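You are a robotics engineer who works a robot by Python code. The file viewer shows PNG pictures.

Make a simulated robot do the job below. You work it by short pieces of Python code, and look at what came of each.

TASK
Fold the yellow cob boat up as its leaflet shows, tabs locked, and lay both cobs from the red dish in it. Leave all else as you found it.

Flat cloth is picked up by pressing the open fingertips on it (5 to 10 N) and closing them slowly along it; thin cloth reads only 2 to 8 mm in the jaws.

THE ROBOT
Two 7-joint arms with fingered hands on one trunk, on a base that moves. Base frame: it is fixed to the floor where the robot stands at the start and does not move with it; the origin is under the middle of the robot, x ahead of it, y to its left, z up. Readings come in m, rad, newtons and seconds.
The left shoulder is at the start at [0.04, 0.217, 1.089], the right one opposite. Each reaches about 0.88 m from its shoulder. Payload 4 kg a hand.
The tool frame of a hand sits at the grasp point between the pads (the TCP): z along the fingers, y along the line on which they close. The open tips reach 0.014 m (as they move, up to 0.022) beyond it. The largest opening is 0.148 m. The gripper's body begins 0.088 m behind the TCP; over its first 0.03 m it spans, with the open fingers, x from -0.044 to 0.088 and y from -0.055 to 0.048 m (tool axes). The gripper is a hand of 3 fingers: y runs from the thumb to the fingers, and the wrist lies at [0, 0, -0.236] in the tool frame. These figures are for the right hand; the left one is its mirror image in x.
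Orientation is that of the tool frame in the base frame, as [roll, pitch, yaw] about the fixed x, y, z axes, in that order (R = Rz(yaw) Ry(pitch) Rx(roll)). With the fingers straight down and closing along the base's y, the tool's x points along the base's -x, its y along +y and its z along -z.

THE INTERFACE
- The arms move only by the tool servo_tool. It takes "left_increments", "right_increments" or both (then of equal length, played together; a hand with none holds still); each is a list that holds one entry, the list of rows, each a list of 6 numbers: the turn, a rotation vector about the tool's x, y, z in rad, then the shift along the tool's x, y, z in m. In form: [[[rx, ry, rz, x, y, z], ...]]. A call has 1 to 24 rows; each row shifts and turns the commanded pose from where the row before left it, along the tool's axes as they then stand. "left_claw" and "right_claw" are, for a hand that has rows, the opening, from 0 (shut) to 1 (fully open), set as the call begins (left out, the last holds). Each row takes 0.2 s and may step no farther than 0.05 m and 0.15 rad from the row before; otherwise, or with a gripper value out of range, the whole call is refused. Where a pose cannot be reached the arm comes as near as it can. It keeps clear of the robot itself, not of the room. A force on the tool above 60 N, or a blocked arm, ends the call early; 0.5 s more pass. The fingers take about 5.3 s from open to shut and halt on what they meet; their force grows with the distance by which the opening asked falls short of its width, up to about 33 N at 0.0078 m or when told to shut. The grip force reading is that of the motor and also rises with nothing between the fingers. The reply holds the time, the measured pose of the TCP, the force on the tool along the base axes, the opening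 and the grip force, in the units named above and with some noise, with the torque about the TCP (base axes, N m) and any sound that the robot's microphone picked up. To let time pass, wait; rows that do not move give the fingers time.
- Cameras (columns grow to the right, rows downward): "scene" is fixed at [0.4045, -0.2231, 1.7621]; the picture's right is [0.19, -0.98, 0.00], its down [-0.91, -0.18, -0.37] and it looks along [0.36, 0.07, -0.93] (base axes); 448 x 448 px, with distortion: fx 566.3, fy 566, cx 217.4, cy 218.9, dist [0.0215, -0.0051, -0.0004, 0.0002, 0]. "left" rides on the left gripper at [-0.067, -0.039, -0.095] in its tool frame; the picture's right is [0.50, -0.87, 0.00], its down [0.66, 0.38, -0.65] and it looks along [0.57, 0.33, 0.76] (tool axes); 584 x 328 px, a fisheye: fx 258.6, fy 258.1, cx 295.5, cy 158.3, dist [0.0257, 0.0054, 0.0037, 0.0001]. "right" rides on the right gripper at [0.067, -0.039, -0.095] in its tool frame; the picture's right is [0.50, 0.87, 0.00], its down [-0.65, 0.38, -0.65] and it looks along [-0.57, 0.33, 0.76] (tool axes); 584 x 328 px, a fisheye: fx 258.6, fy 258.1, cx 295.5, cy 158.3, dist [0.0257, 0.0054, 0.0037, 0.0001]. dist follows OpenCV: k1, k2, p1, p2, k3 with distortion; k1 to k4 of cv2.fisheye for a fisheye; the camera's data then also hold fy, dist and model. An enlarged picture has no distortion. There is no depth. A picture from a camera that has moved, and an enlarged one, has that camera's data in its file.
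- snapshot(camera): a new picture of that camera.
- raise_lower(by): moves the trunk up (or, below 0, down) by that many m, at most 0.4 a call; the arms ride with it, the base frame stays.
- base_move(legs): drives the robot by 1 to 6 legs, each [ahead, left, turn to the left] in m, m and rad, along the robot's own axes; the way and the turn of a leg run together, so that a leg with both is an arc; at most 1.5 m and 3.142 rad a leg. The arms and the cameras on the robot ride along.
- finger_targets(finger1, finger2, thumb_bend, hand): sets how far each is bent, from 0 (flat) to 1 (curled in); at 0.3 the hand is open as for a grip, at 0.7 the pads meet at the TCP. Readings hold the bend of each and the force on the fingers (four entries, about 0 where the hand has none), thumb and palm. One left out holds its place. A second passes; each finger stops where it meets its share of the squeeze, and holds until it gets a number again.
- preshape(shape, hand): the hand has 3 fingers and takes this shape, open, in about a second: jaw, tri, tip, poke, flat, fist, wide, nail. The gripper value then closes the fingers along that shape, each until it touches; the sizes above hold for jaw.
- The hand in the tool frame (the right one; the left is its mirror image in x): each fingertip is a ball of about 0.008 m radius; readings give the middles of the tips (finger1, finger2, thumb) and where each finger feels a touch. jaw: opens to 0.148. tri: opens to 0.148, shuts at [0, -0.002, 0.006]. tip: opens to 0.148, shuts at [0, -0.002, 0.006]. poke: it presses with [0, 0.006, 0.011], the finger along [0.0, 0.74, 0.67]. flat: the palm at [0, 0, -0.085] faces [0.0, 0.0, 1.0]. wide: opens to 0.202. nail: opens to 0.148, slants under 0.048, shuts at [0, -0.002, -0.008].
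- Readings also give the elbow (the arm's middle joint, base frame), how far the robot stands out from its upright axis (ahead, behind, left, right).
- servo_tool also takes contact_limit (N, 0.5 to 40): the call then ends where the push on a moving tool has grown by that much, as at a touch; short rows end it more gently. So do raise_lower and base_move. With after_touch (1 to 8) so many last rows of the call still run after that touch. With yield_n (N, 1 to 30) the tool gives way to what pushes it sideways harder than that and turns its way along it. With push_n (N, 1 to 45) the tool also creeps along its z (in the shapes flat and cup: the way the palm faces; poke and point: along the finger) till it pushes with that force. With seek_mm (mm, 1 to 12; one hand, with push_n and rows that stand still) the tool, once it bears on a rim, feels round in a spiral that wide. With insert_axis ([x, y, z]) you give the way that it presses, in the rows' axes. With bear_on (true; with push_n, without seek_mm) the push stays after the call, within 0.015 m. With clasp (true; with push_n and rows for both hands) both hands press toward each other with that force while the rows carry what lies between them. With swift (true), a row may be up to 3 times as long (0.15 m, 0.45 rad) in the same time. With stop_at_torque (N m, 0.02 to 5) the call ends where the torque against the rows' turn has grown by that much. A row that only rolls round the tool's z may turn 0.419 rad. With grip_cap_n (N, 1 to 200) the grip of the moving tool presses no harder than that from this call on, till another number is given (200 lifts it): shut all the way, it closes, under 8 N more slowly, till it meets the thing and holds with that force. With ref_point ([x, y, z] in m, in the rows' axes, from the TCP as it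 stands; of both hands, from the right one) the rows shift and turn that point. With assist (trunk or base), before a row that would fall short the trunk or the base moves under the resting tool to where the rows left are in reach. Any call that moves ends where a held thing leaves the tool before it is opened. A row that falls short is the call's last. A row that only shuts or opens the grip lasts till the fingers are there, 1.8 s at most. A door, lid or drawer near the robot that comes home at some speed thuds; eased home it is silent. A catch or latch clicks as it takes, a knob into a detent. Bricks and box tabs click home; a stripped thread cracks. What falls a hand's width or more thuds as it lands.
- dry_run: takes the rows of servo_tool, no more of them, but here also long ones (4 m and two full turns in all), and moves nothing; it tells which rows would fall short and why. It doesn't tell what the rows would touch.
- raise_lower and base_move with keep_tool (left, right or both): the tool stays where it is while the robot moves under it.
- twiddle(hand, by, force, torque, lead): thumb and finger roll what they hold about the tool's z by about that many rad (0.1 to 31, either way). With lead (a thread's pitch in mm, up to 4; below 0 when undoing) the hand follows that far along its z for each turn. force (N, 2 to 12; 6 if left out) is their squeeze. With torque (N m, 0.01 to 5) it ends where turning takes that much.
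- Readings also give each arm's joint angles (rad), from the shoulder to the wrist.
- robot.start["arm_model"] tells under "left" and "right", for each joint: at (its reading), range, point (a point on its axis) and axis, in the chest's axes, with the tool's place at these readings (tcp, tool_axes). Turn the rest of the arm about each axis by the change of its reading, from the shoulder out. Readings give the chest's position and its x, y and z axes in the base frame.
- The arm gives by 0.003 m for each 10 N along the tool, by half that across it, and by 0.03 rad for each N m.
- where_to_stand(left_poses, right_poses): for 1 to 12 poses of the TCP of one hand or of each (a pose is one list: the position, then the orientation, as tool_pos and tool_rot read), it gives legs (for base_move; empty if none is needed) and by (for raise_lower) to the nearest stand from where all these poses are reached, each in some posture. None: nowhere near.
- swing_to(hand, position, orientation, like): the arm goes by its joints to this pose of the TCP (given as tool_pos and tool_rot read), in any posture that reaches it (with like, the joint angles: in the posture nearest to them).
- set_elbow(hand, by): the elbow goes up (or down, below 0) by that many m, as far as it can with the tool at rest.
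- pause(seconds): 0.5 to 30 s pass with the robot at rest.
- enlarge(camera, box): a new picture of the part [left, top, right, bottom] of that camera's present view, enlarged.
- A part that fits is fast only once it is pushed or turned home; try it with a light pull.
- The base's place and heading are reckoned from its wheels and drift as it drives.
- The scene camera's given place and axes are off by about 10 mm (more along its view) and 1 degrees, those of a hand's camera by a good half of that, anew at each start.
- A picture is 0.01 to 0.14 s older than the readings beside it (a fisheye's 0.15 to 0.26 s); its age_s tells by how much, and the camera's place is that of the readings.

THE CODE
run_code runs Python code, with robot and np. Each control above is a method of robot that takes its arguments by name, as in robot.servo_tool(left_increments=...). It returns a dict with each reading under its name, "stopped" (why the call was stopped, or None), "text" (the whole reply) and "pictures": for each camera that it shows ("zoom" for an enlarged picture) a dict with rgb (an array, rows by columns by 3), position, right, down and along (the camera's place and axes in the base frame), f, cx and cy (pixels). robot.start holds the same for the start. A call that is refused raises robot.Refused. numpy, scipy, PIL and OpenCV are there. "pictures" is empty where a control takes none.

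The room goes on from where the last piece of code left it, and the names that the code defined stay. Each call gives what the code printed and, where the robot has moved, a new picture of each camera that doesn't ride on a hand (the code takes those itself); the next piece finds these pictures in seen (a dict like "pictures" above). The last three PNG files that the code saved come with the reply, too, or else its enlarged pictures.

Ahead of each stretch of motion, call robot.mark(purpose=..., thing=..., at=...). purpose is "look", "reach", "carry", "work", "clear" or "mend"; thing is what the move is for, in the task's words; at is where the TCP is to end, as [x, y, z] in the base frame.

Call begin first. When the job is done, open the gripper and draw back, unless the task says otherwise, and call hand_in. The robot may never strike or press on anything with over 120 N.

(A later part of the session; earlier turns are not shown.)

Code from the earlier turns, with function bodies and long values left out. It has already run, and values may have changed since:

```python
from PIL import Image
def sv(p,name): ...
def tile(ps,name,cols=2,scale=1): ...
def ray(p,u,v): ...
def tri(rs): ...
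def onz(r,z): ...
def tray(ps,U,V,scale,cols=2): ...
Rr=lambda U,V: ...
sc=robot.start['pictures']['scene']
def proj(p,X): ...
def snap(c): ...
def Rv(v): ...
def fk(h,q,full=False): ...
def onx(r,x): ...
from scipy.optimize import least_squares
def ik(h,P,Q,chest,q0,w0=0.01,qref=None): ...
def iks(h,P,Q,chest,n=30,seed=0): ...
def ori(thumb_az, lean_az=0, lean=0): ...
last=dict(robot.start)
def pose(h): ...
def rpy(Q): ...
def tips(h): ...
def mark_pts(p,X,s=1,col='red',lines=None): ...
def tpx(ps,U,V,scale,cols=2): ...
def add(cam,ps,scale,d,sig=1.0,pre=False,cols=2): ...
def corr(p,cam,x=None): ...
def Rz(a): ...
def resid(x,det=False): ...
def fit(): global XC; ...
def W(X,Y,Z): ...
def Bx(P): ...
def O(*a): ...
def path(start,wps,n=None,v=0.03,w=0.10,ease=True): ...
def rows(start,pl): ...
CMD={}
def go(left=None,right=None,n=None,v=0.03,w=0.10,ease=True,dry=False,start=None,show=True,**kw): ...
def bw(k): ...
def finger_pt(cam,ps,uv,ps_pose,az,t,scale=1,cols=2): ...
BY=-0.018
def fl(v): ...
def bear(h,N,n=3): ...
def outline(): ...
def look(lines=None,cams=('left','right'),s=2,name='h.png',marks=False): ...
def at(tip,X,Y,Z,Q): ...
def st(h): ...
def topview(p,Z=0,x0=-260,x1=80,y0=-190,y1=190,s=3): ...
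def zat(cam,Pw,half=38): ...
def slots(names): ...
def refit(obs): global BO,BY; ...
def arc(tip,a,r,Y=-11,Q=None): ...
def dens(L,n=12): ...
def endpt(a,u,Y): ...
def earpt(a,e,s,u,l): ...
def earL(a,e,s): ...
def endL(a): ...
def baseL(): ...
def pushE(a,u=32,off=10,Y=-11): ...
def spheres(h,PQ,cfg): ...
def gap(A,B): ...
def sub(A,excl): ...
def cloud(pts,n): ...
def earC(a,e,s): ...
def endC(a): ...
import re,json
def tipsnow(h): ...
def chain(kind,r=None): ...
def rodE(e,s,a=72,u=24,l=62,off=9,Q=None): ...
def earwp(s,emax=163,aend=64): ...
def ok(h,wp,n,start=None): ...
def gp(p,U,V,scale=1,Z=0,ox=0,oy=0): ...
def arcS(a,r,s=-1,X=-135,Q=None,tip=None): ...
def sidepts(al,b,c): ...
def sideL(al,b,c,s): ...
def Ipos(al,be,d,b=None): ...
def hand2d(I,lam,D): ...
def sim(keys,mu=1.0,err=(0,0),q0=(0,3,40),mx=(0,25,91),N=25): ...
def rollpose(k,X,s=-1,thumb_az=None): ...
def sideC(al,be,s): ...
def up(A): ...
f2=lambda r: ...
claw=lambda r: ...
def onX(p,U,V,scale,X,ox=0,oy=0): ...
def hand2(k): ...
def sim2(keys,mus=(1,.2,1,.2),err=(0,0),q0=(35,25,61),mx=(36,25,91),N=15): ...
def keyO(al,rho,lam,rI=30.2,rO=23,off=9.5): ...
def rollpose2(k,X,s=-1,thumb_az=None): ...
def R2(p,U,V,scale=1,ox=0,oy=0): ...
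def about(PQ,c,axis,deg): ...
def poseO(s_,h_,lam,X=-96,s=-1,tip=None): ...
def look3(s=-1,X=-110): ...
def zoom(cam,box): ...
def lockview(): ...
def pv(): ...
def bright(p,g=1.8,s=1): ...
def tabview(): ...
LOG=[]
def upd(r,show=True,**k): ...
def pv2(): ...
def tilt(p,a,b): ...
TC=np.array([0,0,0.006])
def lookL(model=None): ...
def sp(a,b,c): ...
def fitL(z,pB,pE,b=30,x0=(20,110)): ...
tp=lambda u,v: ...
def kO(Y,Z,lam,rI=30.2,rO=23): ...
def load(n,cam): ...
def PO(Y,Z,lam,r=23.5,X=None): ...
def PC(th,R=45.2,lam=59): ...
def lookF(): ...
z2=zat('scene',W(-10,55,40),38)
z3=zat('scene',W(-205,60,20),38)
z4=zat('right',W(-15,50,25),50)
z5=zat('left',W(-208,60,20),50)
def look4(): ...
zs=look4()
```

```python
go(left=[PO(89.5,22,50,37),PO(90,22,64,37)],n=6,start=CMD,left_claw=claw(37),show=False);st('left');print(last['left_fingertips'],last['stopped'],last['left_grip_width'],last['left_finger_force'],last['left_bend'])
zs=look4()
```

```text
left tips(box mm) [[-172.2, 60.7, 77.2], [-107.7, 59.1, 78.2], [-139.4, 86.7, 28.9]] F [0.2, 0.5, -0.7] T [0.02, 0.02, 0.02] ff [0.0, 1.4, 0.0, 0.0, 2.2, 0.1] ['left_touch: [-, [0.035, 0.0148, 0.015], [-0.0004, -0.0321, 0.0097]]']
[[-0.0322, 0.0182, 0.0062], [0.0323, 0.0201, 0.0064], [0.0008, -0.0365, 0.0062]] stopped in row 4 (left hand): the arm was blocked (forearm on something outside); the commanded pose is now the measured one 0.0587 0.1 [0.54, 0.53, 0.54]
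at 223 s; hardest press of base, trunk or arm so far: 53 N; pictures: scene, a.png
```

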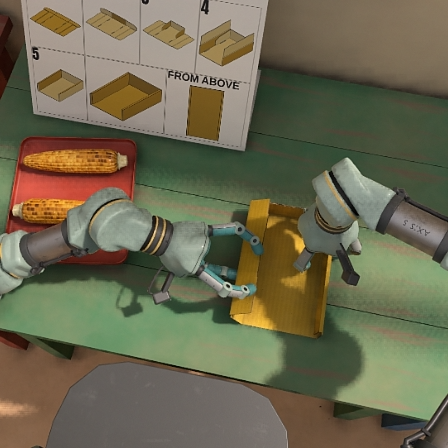

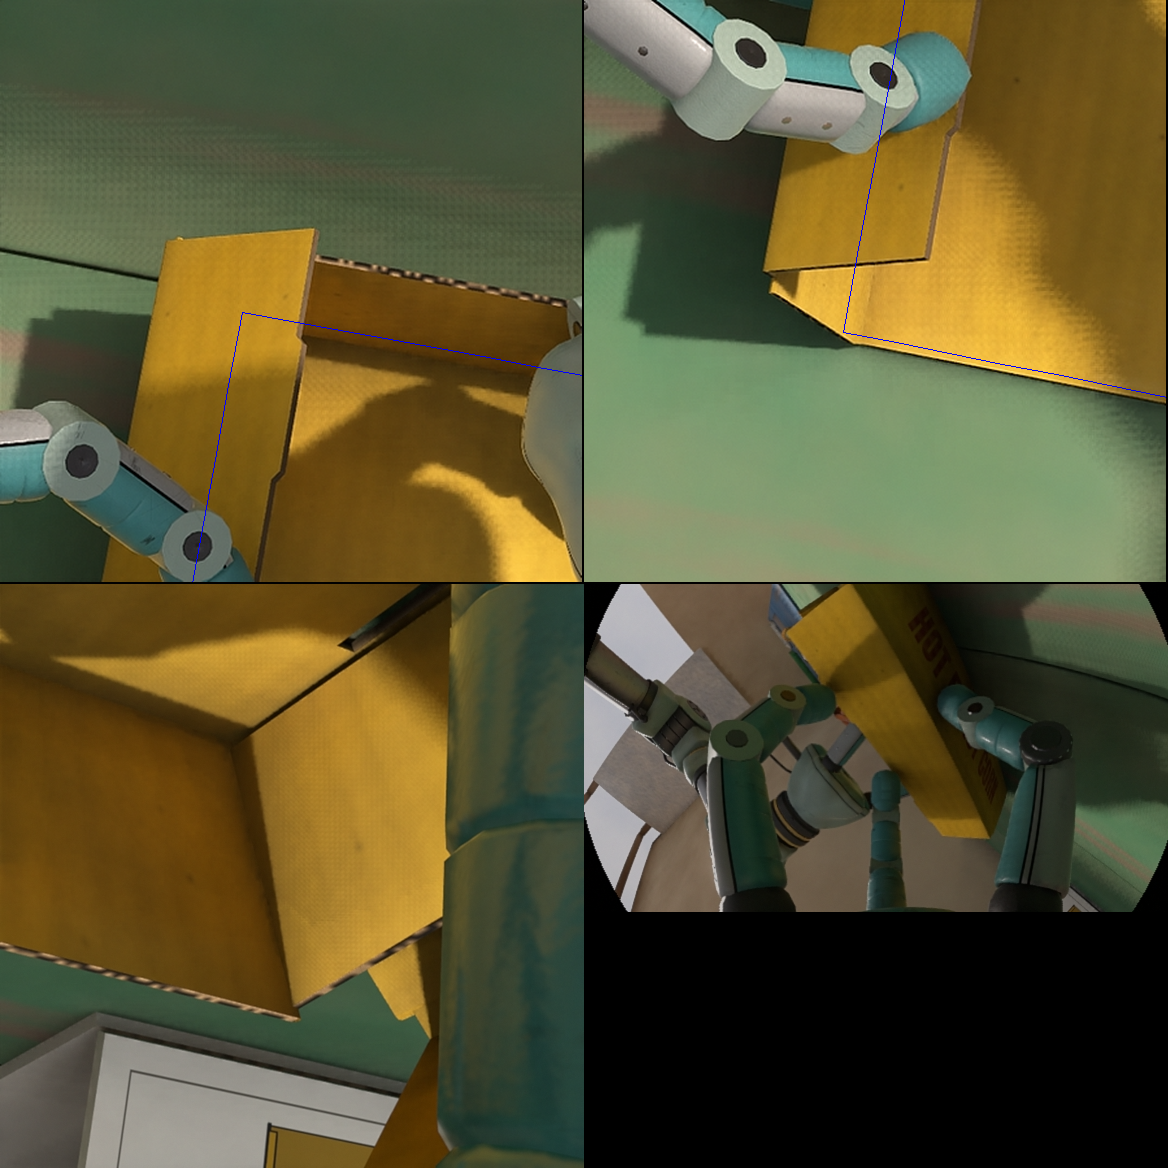

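```python
print(last['text'])
for t in LOG[-16:]:
    d=dict(l.split(': ',1) for l in t.split('\n') if ': ' in l);print(d['clock'],d['left_elbow'],d['left_joint angles'],d['chest position'])
P,Q=pose('left');print('wrist',P+Q@[0,0,-0.236])
z=zoom('scene',[0,120,200,320])
s0=np.array(Image.fromarray(sc['rgb']).crop((0,120,200,320)).resize((448,448),Image.LANCZOS))
tile([mark_pts(z,None,1.3),np.array(Image.fromarray(s0).resize((582,582))),mark_pts(snap('right'),None,1),mark_pts(sc,None,1.3)],'a.png')
```

```text
clock: 223.2
left_tool_pos: [0.6776, -0.2275, 0.8679]
left_tool_rot: [2.072, 0.009, -0.026]
left_ft_force: [0.2, 0.5, -0.7]
left_wrist_torque: [0.02, 0.02, 0.02]
left_grip_width: 0.0587
left_finger_force: 0.1
left_shape: jaw
left_bend: [0.54, 0.53, 0.54]
left_finger forces: [0.0, 1.4, 0.0, 0.0, 2.2, 0.1]
left_fingertips: [[-0.0322, 0.0182, 0.0062], [0.0323, 0.0201, 0.0064], [0.0008, -0.0365, 0.0062]]
left_touch: [-, [0.035, 0.0148, 0.015], [-0.0004, -0.0321, 0.0097]]
left_joint angles: [0.843, 0.52, -0.913, 2.032, -1.977, 1.204, 2.382]
left_elbow: [0.5585, 0.21, 0.8744]
right_tool_pos: [0.7543, -0.3461, 0.8192]
right_tool_rot: [-3.129, -0.006, 3.092]
right_ft_force: [0.3, -0.7, 1.6]
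right_wrist_torque: [0.03, 0.01, 0.01]
right_grip_width: 0.0457
right_finger_force: 0.1
right_shape: jaw
right_bend: [0.57, 0.58, 0.58]
right_finger forces: [1.6, 0.0, 0.0, 0.1, 0.0, 0.0]
right_fingertips: [[0.0293, 0.0146, 0.0071], [-0.0272, 0.0157, 0.0059], [0.0, -0.0311, 0.0058]]
right_touch: [[0.0263, 0.0189, 0.0159], -, -]
right_joint angles: [1.67, 0.635, -1.796, 1.789, -2.042, 1.682, 2.246]
right_elbow: [0.6096, -0.5772, 1.1051]
left joints allow a turn about the tool's z of: [5.411, -1.222]
the left forearm leant on something, up to 57 N
trunk travel left (down, up): [-0.251, 0.255]
robot x, y, heading: [0.2624, -0.1655, -0.008]
stands out: [0.561, 0.276, 0.453, 0.481]
chest position: [0.2651, -0.1658, 1.0802]
chest axes: [[1.0, -0.0057, -0.0043], [0.0057, 1.0, 0.0004], [0.0043, -0.0004, 1.0]]
hardest press of base, trunk or arm so far: 53 N
stops so far: 1
stopped in row 4 (left hand): the arm was blocked (forearm on something outside); the commanded pose is now the measured one
197.1 [0.5762, 0.23, 0.9215] [0.993, 0.59, -1.014, 2.065, -2.08, 1.454, 2.389] [0.2635, -0.1672, 1.0797]
199.0 [0.5462, 0.2381, 0.8805] [0.827, 0.597, -0.923, 2.033, -1.986, 1.285, 2.283] [0.2634, -0.1668, 1.0797]
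200.4 [0.5524, 0.2349, 0.8833] [0.853, 0.597, -0.949, 2.039, -2.019, 1.314, 2.306] [0.2634, -0.1673, 1.0797]
201.5 [0.5538, 0.2301, 0.885] [0.86, 0.586, -0.956, 2.037, -2.032, 1.321, 2.318] [0.262, -0.1667, 1.0798]
202.9 [0.5738, 0.2241, 0.9001] [0.944, 0.567, -1.025, 2.042, -2.11, 1.41, 2.377] [0.2626, -0.168, 1.0804]
204.0 [0.5736, 0.2171, 0.9041] [0.955, 0.553, -1.03, 2.042, -2.121, 1.419, 2.393] [0.2629, -0.1651, 1.0791]
205.9 [0.5733, 0.2193, 0.901] [0.937, 0.552, -0.998, 2.047, -2.089, 1.4, 2.386] [0.2632, -0.1655, 1.0791]
207.6 [0.5429, 0.2282, 0.8717] [0.803, 0.578, -0.876, 2.065, -1.99, 1.258, 2.339] [0.2629, -0.1669, 1.0795]
209.7 [0.5625, 0.2049, 0.8783] [0.848, 0.508, -0.897, 2.065, -2.047, 1.278, 2.417] [0.263, -0.1673, 1.0795]
211.2 [0.5625, 0.2049, 0.8783] [0.846, 0.508, -0.895, 2.068, -2.047, 1.276, 2.419] [0.2629, -0.1672, 1.0795]
213.8 [0.6572, 0.0922, 1.0098] [1.363, 0.206, -1.333, 1.881, -2.297, 1.819, 2.618] [0.2644, -0.1673, 1.0793]
214.9 [0.6616, 0.083, 1.0215] [1.393, 0.176, -1.368, 1.861, -2.306, 1.852, 2.621] [0.2645, -0.1676, 1.0793]
216.7 [0.6608, 0.0795, 1.0234] [1.401, 0.173, -1.388, 1.881, -2.342, 1.854, 2.648] [0.2621, -0.1685, 1.0798]
218.6 [0.6301, 0.1482, 0.9504] [1.155, 0.351, -1.136, 1.983, -2.236, 1.602, 2.581] [0.2635, -0.1674, 1.0794]
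220.4 [0.5634, 0.2, 0.8736] [0.845, 0.487, -0.901, 2.033, -2.054, 1.302, 2.405] [0.2633, -0.1675, 1.0794]
223.2 [0.5585, 0.21, 0.8744] [0.843, 0.52, -0.913, 2.032, -1.977, 1.204, 2.382] [0.2651, -0.1658, 1.0802]
wrist [ 0.684  -0.0206  0.9813]
at 223 s; hardest press of base, trunk or arm so far: 53 N; pictures: a.png
```

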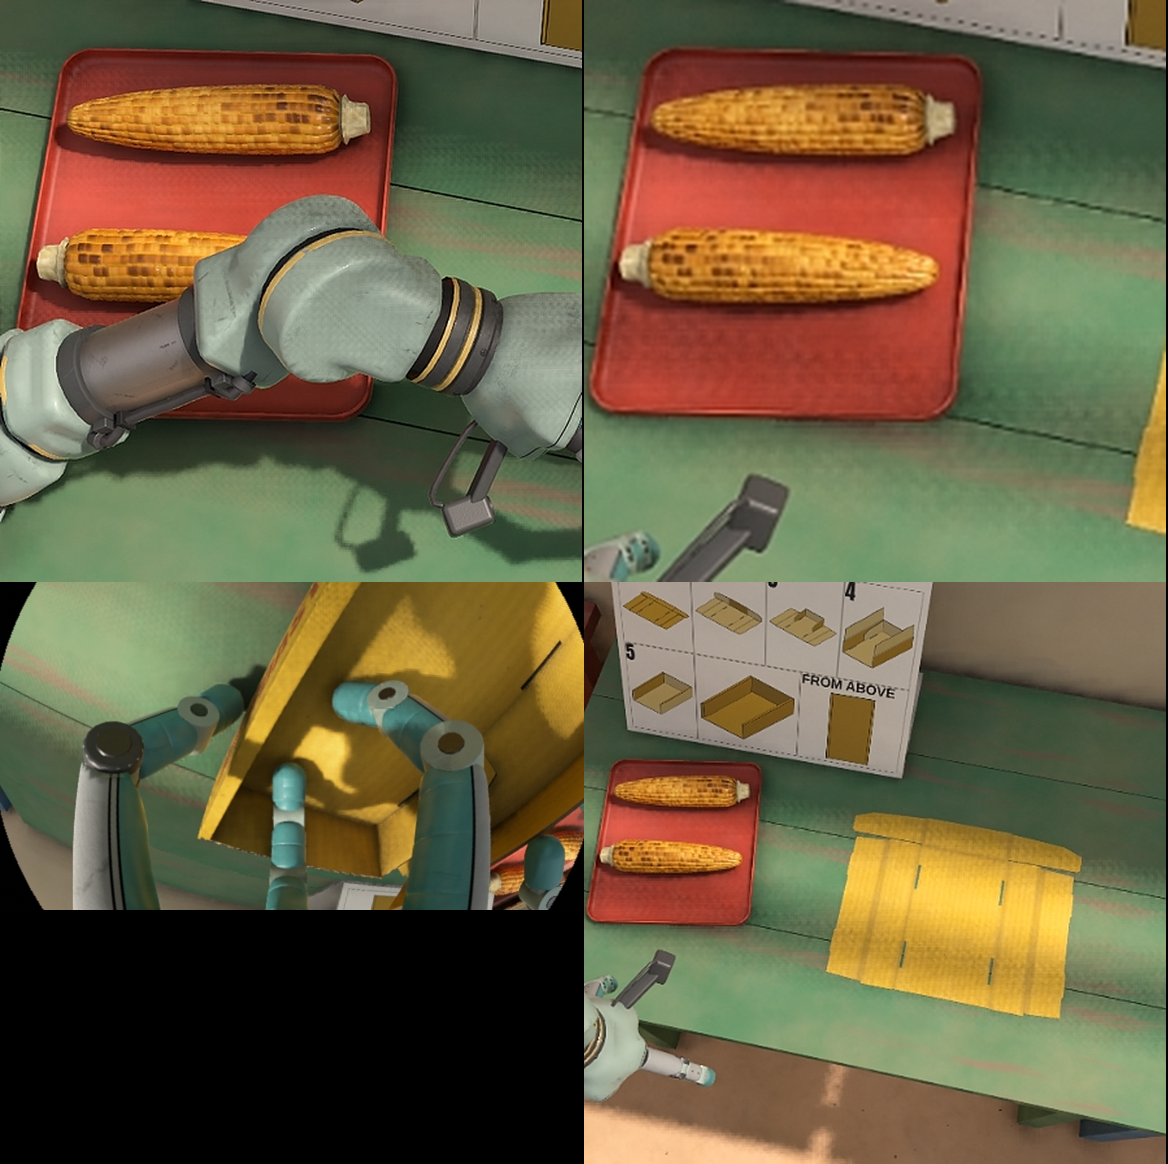

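```python
robot.mark(purpose='mend',thing='lift the left elbow clear of the table and hold the boat down again',at=fl(pose('left')[0]))
upd(robot.set_elbow(hand='left',by=0.09),False);print(last['left_elbow'],last['stopped']);st('left')
bear('right',20);st('right')
robot.mark(purpose='work',thing='stand the left side wall of the yellow cob boat upright',at=fl(PO(72,34,58,37)[0]))
go(left=[PO(79,32,60,37,X=-141),PO(72.5,34,58,37,X=-141)],n=4,show=False);st('left');print(last['left_elbow'],last['stopped'])
zs=look4()
```

```text
[0.5903, 0.2421, 0.9629] None
left tips(box mm) [[-171.7, 60.7, 76.9], [-108.3, 61.0, 76.7], [-139.1, 86.7, 28.6]] F [-0.6, -0.2, -0.5] T [0.0, -0.01, -0.01] ff [0.0, 1.3, 0.0, 0.1, 1.6, 0.0] ['left_touch: [-, [0.0333, 0.0141, 0.014], [-0.0001, -0.0307, 0.0091]]']
stopped: None | clock: 226.1 ; right joints allow a turn about the tool's z of: [1.222, -5.236] ; hardest press of base, trunk or arm so far: 53 N ; stops so far: 1
  left tool_pos=[0.6773, -0.2272, 0.8679] ft_force=[-0.1, 0.1, -0.5] grip_width=0.0573
  right tool_pos=[0.756, -0.3452, 0.8174] ft_force=[-1.2, -1.7, 20.3] grip_width=0.0469
right tips(box mm) [[-85.7, -26.9, 8.1], [-31.9, -28.5, 8.5], [-60.4, -72.6, 7.6]] F [-1.2, -1.7, 20.3] T [0.28, 0.07, 0.01] ff [11.3, 8.7, 0.0, 0.1, 0.6, 0.0] ['right_touch: [[0.0244, 0.0167, 0.0132], [-0.024, 0.0167, 0.014], [-0.0006, -0.024, 0.0058]]']
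left tips(box mm) [[-171.9, 45.0, 81.7], [-106.9, 44.5, 82.8], [-138.7, 73.9, 35.4]] F [0.9, 2.4, 0.2] T [0.1, -0.02, -0.01] ff [0.1, 1.0, 0.1, 0.0, 3.0, 0.0] ['left_touch: [-, [0.0348, 0.0154, 0.015], [0.0, -0.0328, 0.0113]]']
[0.6043, 0.2272, 0.977] None
at 228 s; hardest press of base, trunk or arm so far: 53 N; pictures: scene, a.png
```

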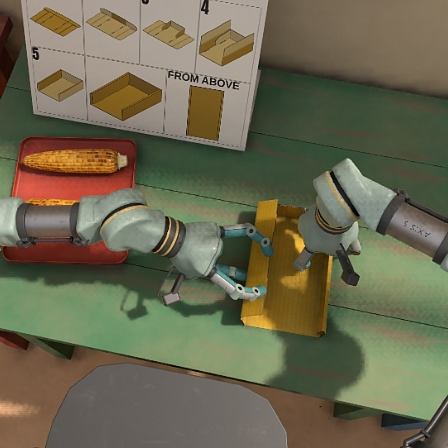

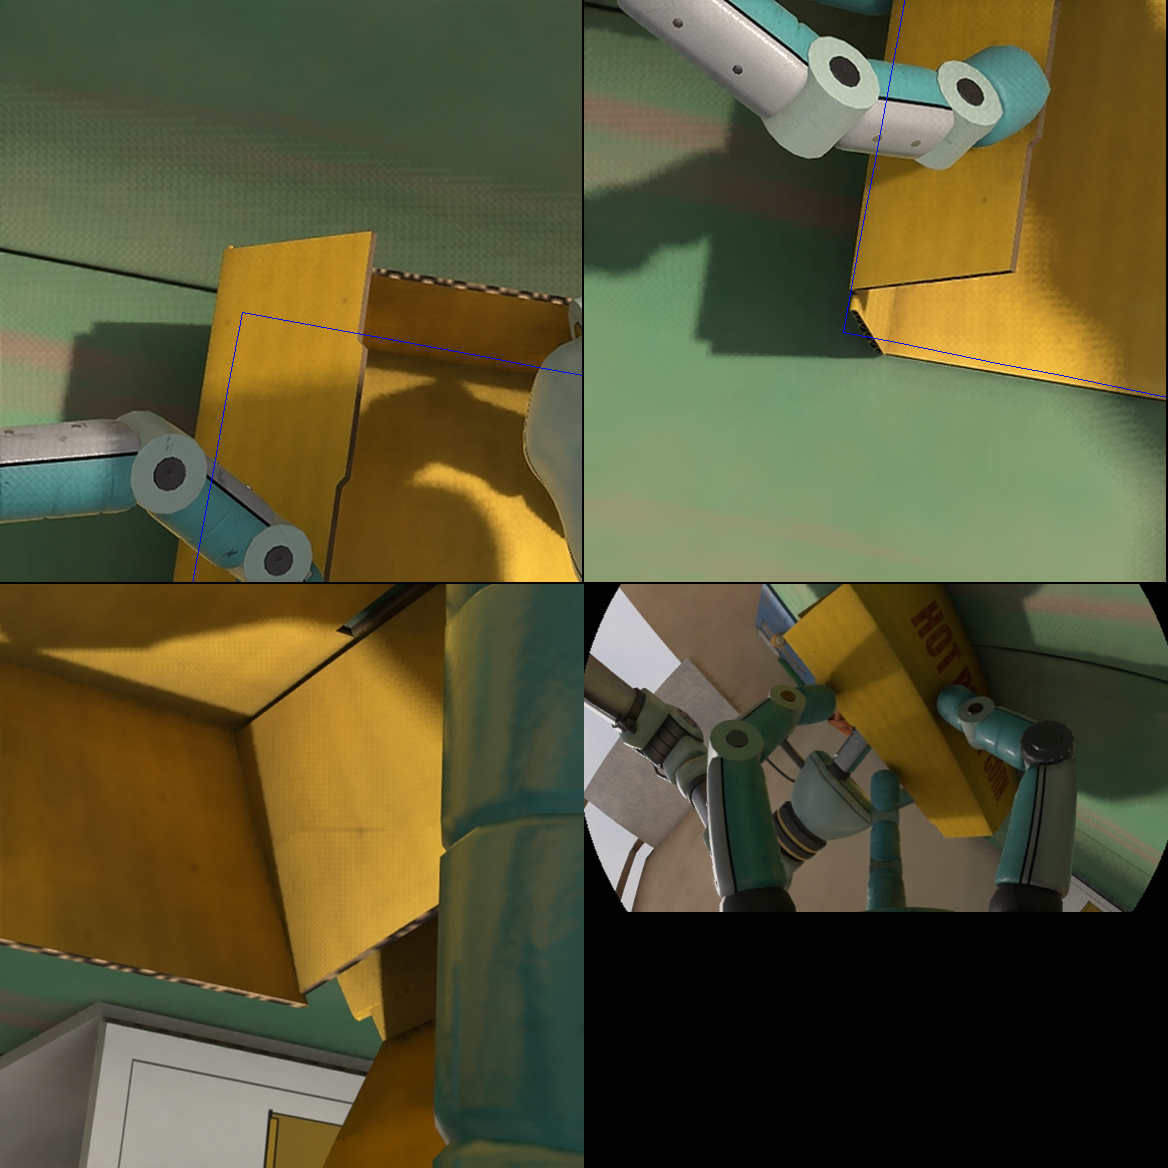

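```python
T=tips('left')
z2=zat('left',T[1],28);z3=zat('scene',T[1],30);z4=zat('left',T[0],28);z5=zat('scene',W(-205,0,0),50)
tile([mark_pts(z2,None,1),mark_pts(z3,None,1.3),mark_pts(z4,None,1),mark_pts(z5,None,1.3,lines=[baseL()])],'a.png');ps=look(cams=('right',))
```

```text
at 228 s; hardest press of base, trunk or arm so far: 53 N; pictures: a.png, h.png
```

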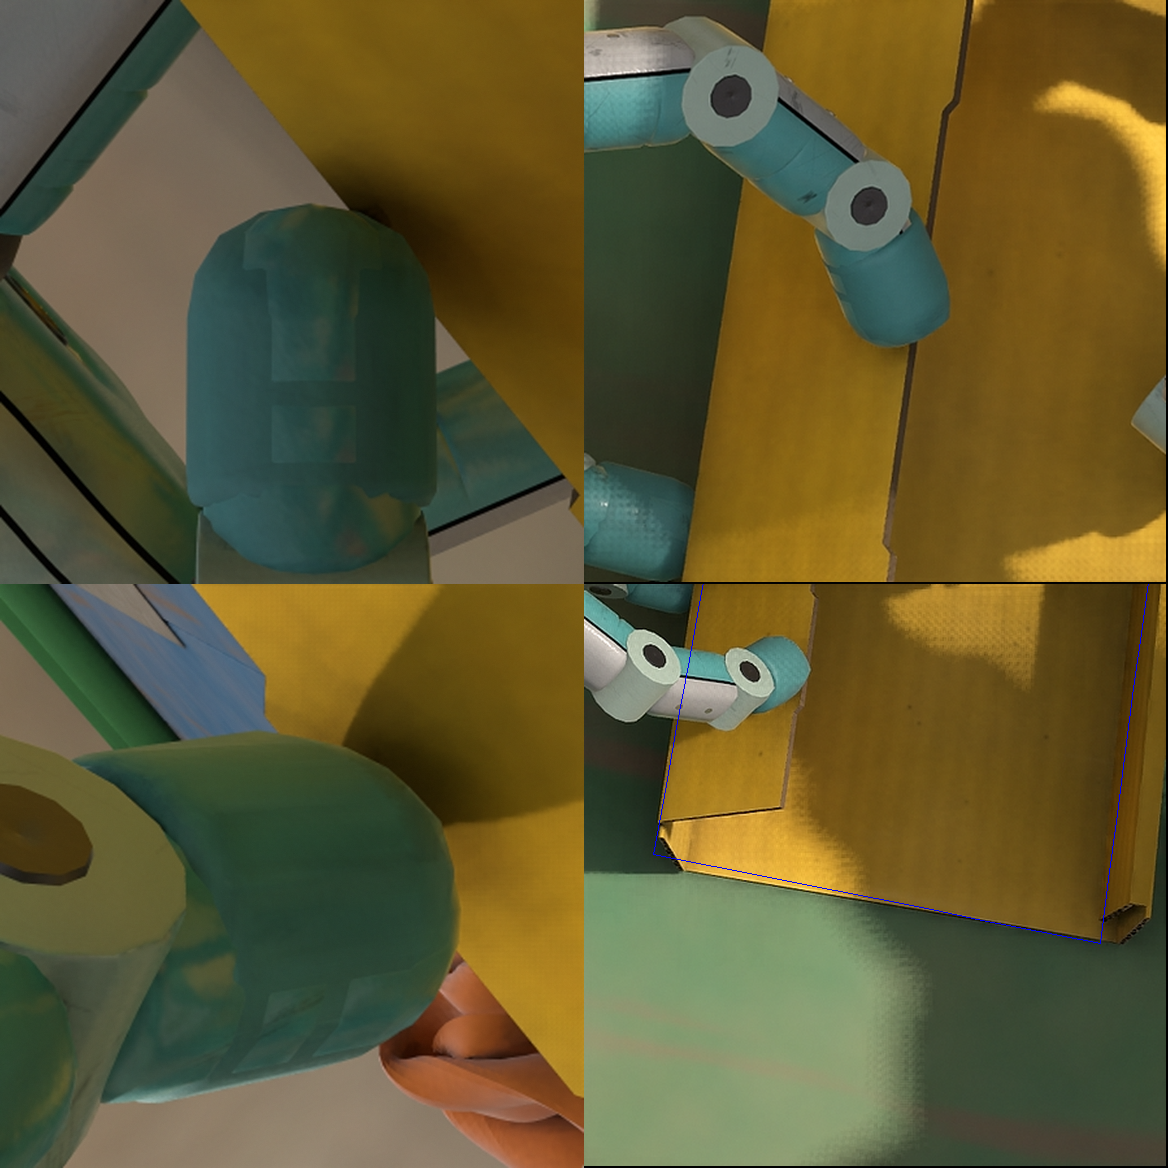

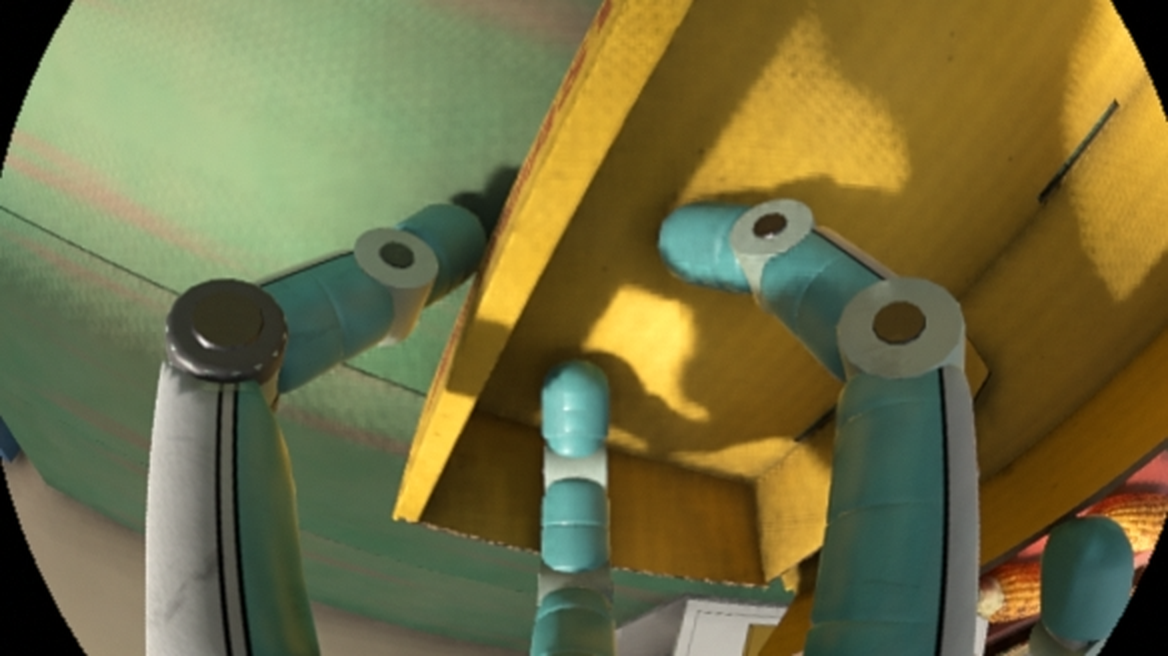

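```python
za,zb=zs[0],zs[1]
obs=[(za,'Bf',(231/1.3,247/1.3)),(za,'Ef',(375/1.3,233/1.3)),(zb,'Bn',((853-584)/1.3,311/1.3)),(zb,'En',((1016-584)/1.3,271/1.3)),(zb,'An',((884-584)/1.3,352/1.3)),(z5,'Rn',((1119-584)/1.3,(942-584)/1.3))]
def f(x):
    p=sp(x[3],(x[4]-x[3])*.45,(x[4]-x[3])*.55)
    M={'Bf':(0,*p[1]),'Ef':(-6.4,*p[3]),'Bn':(-211,*p[1]),'En':(-205,*p[3]),'An':(-211,63,0),'Rn':(-211,-63,0)}
    return np.concatenate([proj(z,W(*(Rz(np.radians(x[2]))@np.array(M[k])+[x[0],x[1],0])))[0]-uv for z,k,uv in obs])
s=least_squares(f,[0,0,0,72,140]);print(s.x.round(2),s.fun.round(1))
zr=zat('right',W(-162,53,-3),32);zq=zat('right',W(-35,55,-3),32)
tile([mark_pts(zr,None,1),mark_pts(zq,None,1)],'a.png')
```

```text
[ -0.93  -0.52   1.86  78.36 134.66] [-0.8  1.6  0.1  1.6  1.3 -2.6 -0.3 -1.5  0.8  1.3 -1.5  0.3]
at 228 s; hardest press of base, trunk or arm so far: 53 N; pictures: a.png
```

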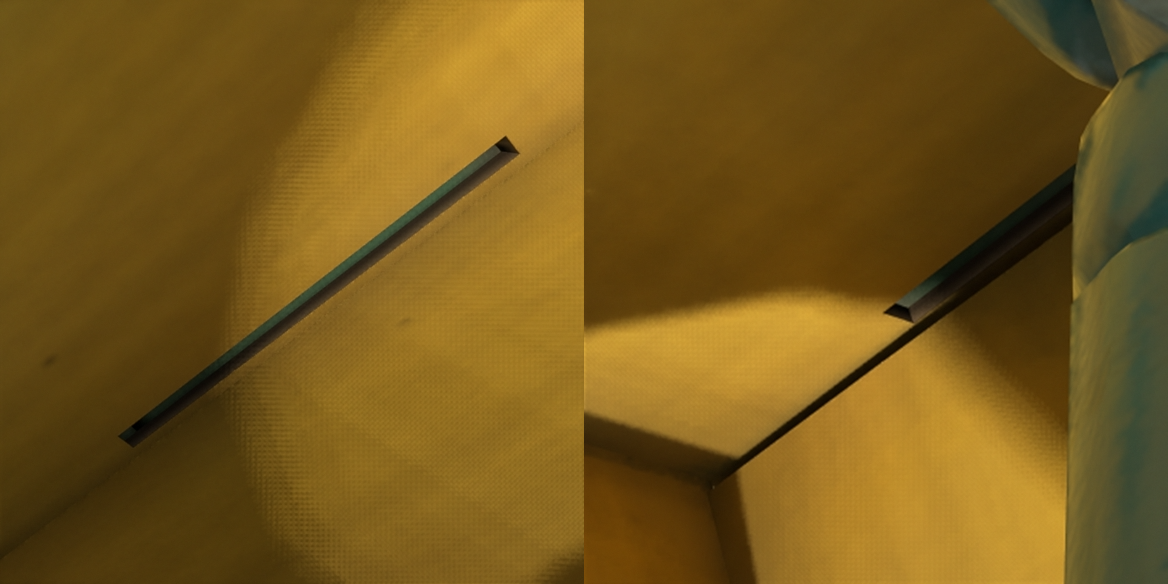

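```python
BO=W(-0.3,-0.5,0);BY+=np.radians(1.86);st('left')
XR=-141
go(left=[PO(71,36,60,41)],n=5,start=CMD,left_claw=claw(41),show=False);st('left');st('right');print(last['left_elbow'],last['stopped'])
zs=look4()
```

```text
left tips(box mm) [[-170.0, 51.0, 81.7], [-105.0, 48.5, 82.8], [-135.9, 78.9, 35.4]] F [0.9, 2.4, 0.2] T [0.1, -0.02, -0.01] ff [0.1, 1.0, 0.1, 0.0, 3.0, 0.0] ['left_touch: [-, [0.0348, 0.0154, 0.015], [0.0, -0.0328, 0.0113]]']
left tips(box mm) [[-176.3, 42.3, 89.6], [-106.6, 43.5, 89.7], [-141.6, 72.9, 35.1]] F [0.8, 2.2, -0.8] T [0.04, 0.0, -0.01] ff [0.0, 0.1, 0.0, 0.0, 1.9, 0.0] ['left_touch: [-, -, [0.0002, -0.0391, 0.0108]]']
right tips(box mm) [[-87.2, -21.1, 8.4], [-32.9, -24.9, 8.1], [-63.5, -70.4, 8.6]] F [-1.9, -4.7, 20.8] T [0.28, 0.06, 0.02] ff [11.5, 9.0, 0.0, 0.1, 0.0, 0.1] ['right_touch: [[0.0261, 0.0157, 0.0157], [-0.0261, 0.0147, 0.0151], -]']
[0.61, 0.2258, 0.9763] None
at 229 s; hardest press of base, trunk or arm so far: 53 N; pictures: scene, a.png
```

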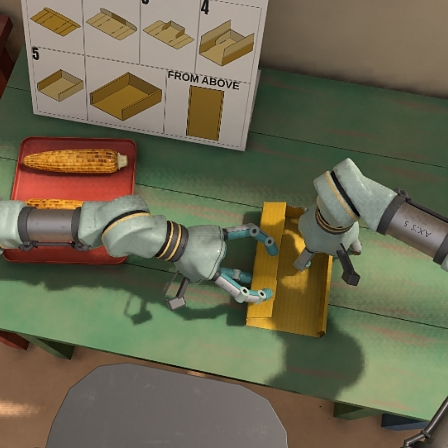

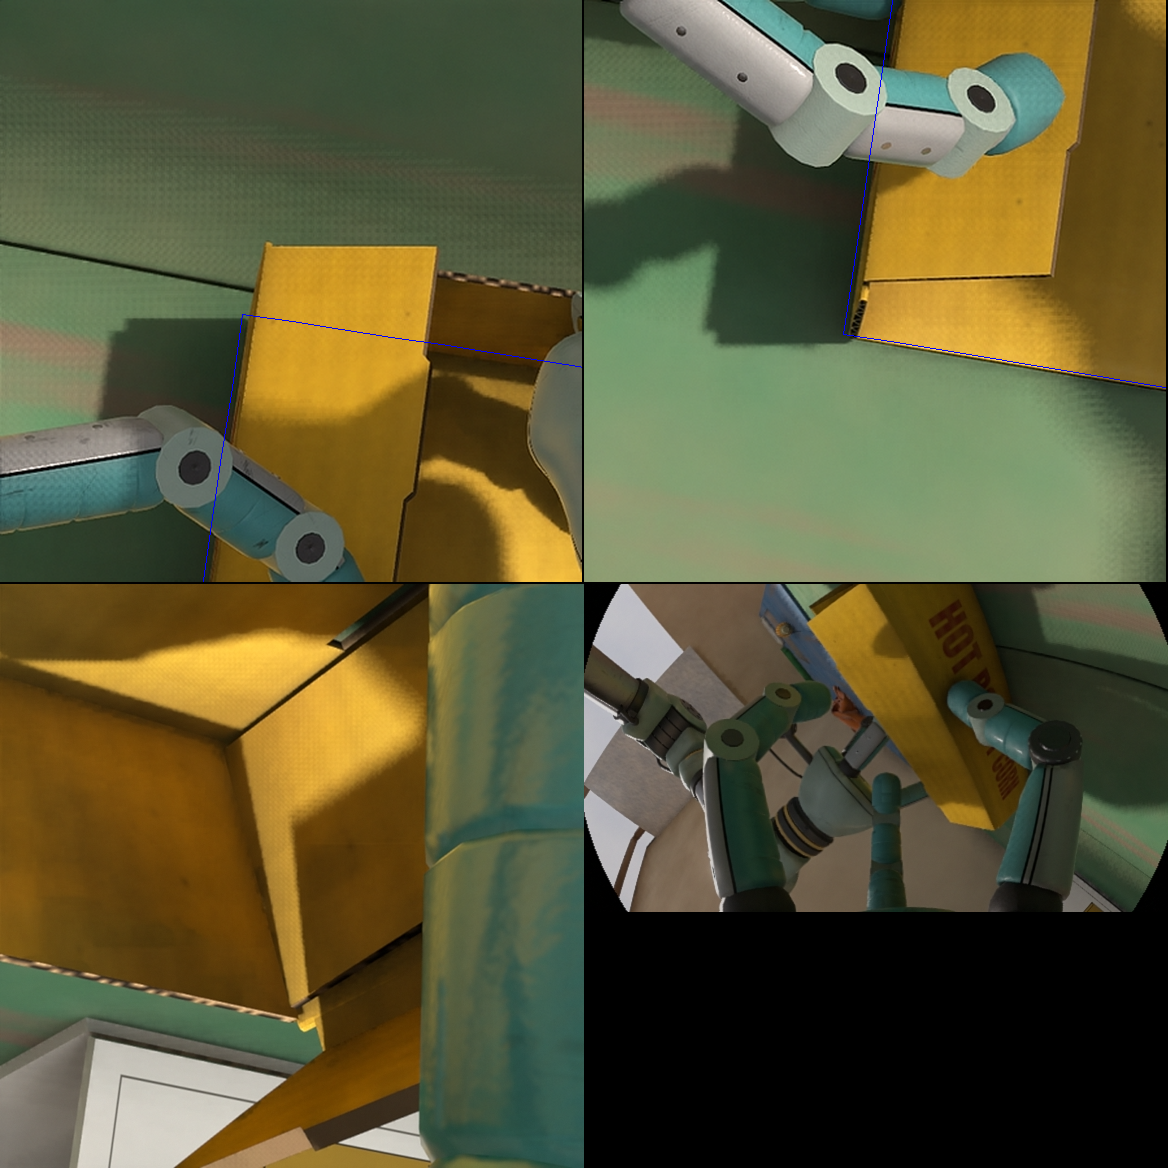

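```python
robot.mark(purpose='work',thing='roll the left inner flap of the yellow cob boat over the ear',at=fl(PO(70,26,0,23)[0]))
go(left=[PO(71.5,31,42,23)],n=6,ease=False,start=CMD,left_claw=claw(23),show=False);st('left');print(last['left_elbow'],last['stopped'],last['left_bend'],last['left_fingertips'])
upd(robot.finger_targets(finger1=0.615,finger2=0.615,thumb_bend=0.615,hand='left'),False)
go(left=[PO(69,30,22,23)],n=5,start=CMD,show=False);st('left');st('right');print(last['left_elbow'],last['stopped'],last['left_bend'],last['left_fingertips'])
zs=look4()
```

```text
left tips(box mm) [[-156.9, 50.4, 54.5], [-125.8, 49.4, 55.0], [-142.4, 72.5, 34.7]] F [0.7, 1.2, 2.3] T [0.01, -0.03, 0.0] ff [1.3, 0.6, 0.1, 0.1, 2.2, 0.0] ['left_touch: [[-0.0149, 0.0037, 0.0128], [0.0163, 0.0037, 0.0125], [0.0011, -0.016, 0.0083]]']
[0.6385, 0.1868, 1.0234] None [0.66, 0.65, 0.61] [[-0.0152, 0.0088, 0.0036], [0.0159, 0.0098, 0.0038], [-0.0008, -0.0209, 0.0035]]
left tips(box mm) [[-161.4, 41.4, 51.8], [-119.7, 41.3, 52.1], [-140.7, 72.3, 29.7]] F [1.2, 0.3, 1.0] T [-0.02, 0.04, 0.03] ff [1.3, 0.1, 0.0, 0.1, 1.2, 0.0] ['left_touch: [[-0.0216, 0.0097, 0.0128], -, [-0.0002, -0.0204, 0.0098]]']
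right tips(box mm) [[-87.9, -23.2, 6.2], [-33.7, -26.5, 7.0], [-64.3, -71.9, 7.2]] F [-1.2, -4.0, 19.4] T [0.23, 0.08, -0.05] ff [10.6, 9.7, 0.1, 0.1, 0.0, 0.0] ['right_touch: [[0.026, 0.0151, 0.0146], [-0.0269, 0.0155, 0.0155], -]']
[0.6526, 0.1511, 1.058] stopped in row 3 (left hand): the held thing left the tool; the commanded pose is now the measured one [0.61, 0.61, 0.61] [[-0.0204, 0.013, 0.004], [0.0213, 0.0131, 0.0037], [0.0001, -0.025, 0.0063]]
at 234 s; hardest press of base, trunk or arm so far: 53 N; pictures: scene, a.png
```

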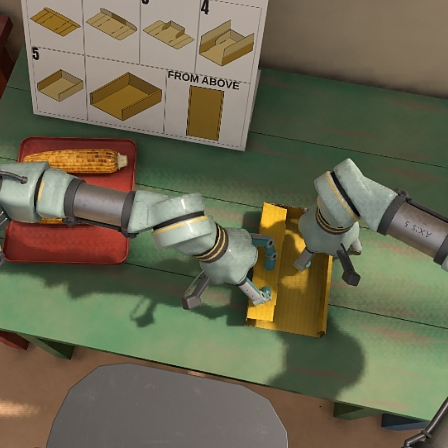

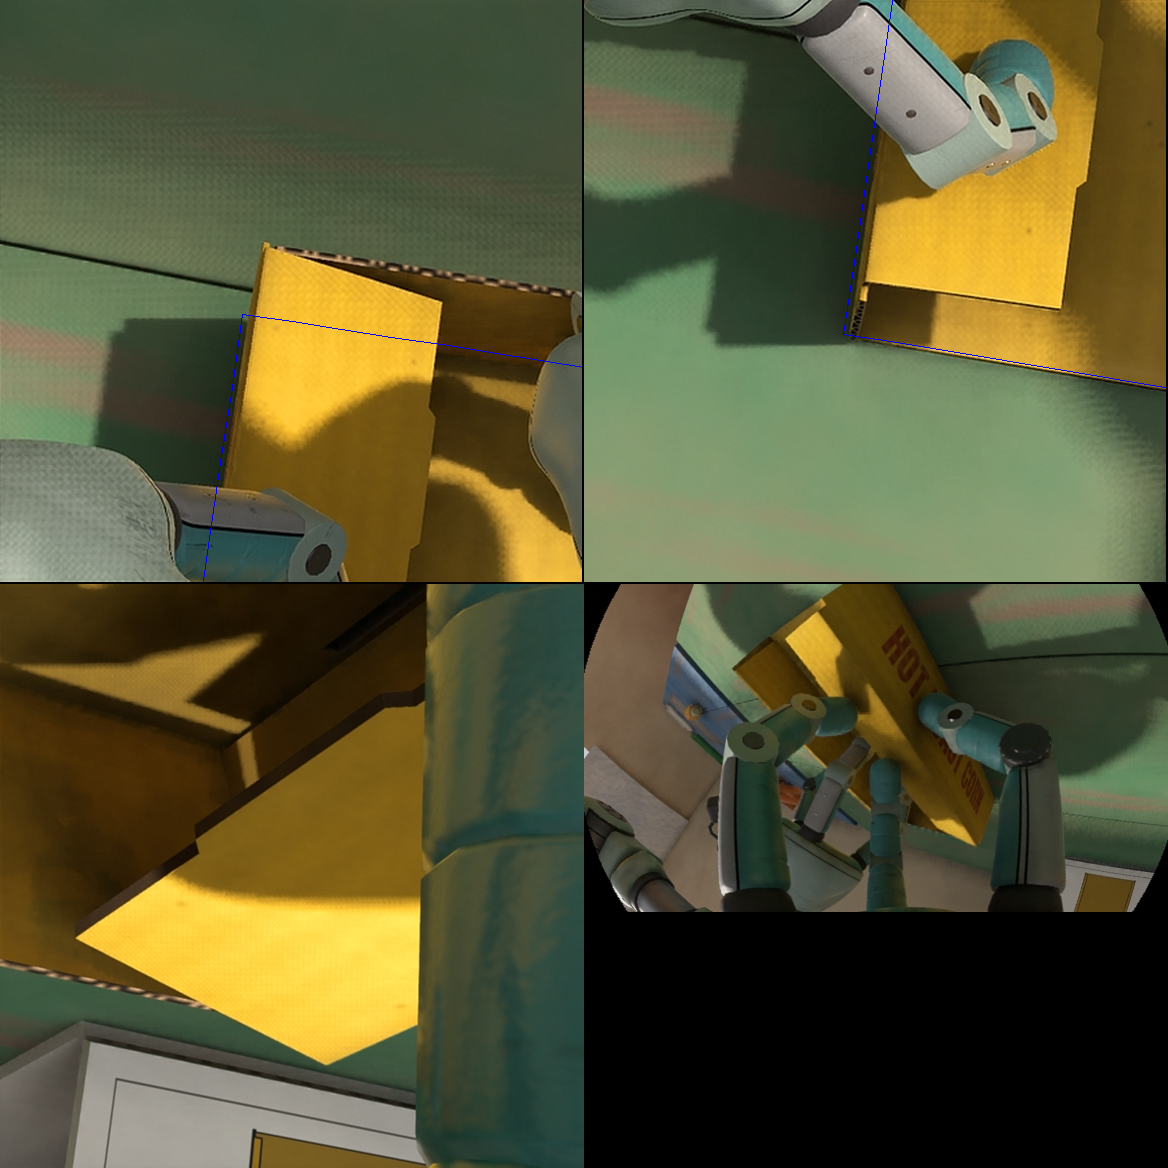

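```python
QP=O(90,180,4)
def goc(h,wps,n,**kw):
    r=go(**{h:wps},n=n,show=False,**kw)
    for _ in range(2):
        if last['stopped'] and 'held thing left' in last['stopped']:
            k=int(re.search(r'row (\d+)',last['stopped']).group(1));n=max(n-k+1,2);kw.pop('start',None)
            r=go(**{h:wps[-1:]},n=n,show=False,**kw)
    return r
goc('left',[PO(70,28,17,25),at(TC,XR,45,26,QP)],8,contact_limit=7);st('left');st('right');print(last['left_elbow'],last['stopped'],last['left_bend'],last['left_fingertips'])
zs=look4()
```

```text
left tips(box mm) [[-161.0, 35.6, 28.6], [-118.9, 33.5, 30.2], [-141.2, 72.3, 26.3]] F [0.7, 3.5, 0.9] T [0.02, 0.02, 0.02] ff [1.6, 0.0, 0.0, 0.0, 5.4, 0.0] ['left_touch: [[-0.0204, 0.0066, 0.0109], -, [-0.0002, -0.0185, 0.0055]]']
right tips(box mm) [[-87.6, -23.5, 7.9], [-33.2, -26.0, 8.5], [-63.8, -71.4, 8.6]] F [-2.4, -2.7, 20.1] T [0.26, 0.04, 0.0] ff [10.9, 9.2, 0.1, 0.0, 0.1, 0.0] ['right_touch: [[0.0252, 0.0155, 0.0149], [-0.0261, 0.016, 0.0153], -]']
[0.6609, 0.0089, 1.1392] None [0.63, 0.61, 0.6] [[-0.0197, 0.0116, 0.0025], [0.0224, 0.0139, 0.0039], [0.0001, -0.025, 0.0063]]
at 236 s; hardest press of base, trunk or arm so far: 53 N; pictures: scene, a.png
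```

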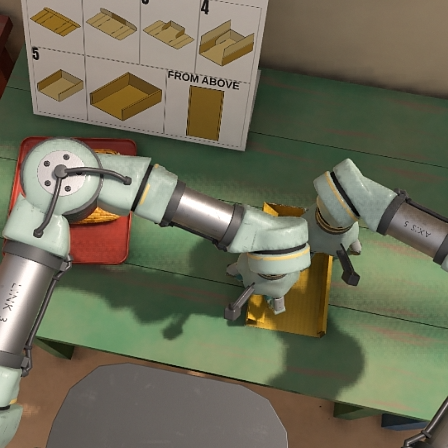

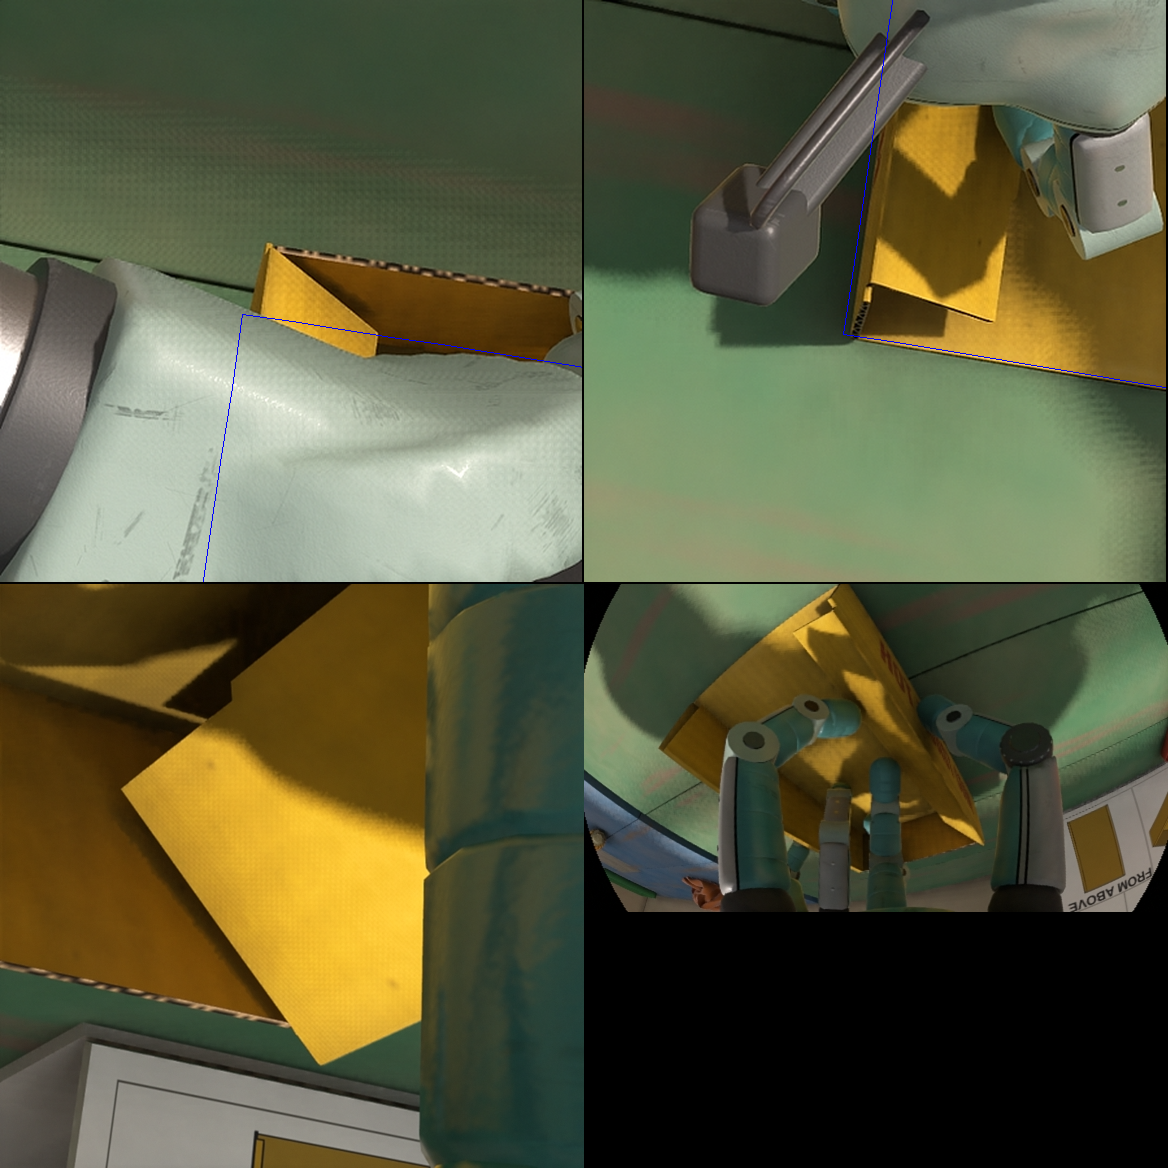

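```python
goc('left',[at(TC,XR,55,20,QP)],4,ease=False,start=CMD,left_claw=claw(15.5));st('left');st('right');print(last['left_elbow'],last['stopped'],last['left_bend'],last['left_fingertips'],last['left_grip_width'],last['left_finger_force'])
zs=lookF()
```

```text
left tips(box mm) [[-144.9, 51.8, 25.5], [-136.3, 50.9, 26.4], [-142.0, 69.6, 24.2]] F [1.1, 2.4, 0.0] T [-0.07, 0.01, -0.05] ff [0.0, 0.0, 0.0, 0.1, 23.7, 0.0] ['left_touch: [-, -, [0.0, -0.0098, 0.0018]]']
right tips(box mm) [[-87.4, -22.9, 7.9], [-32.8, -25.9, 8.2], [-63.4, -71.3, 8.3]] F [-0.9, -3.5, 19.3] T [0.25, 0.05, 0.03] ff [10.3, 9.3, 0.0, 0.0, 0.1, 0.0] ['right_touch: [[0.0258, 0.0165, 0.015], [-0.0264, 0.0162, 0.0156], -]']
[0.6657, 0.0197, 1.1345] None [0.73, 0.73, 0.63] [[-0.0034, 0.0028, 0.0004], [0.0052, 0.0037, 0.0001], [-0.0006, -0.015, 0.0019]] 0.0232 33.2
at 238 s; hardest press of base, trunk or arm so far: 53 N; pictures: scene, a.png
```

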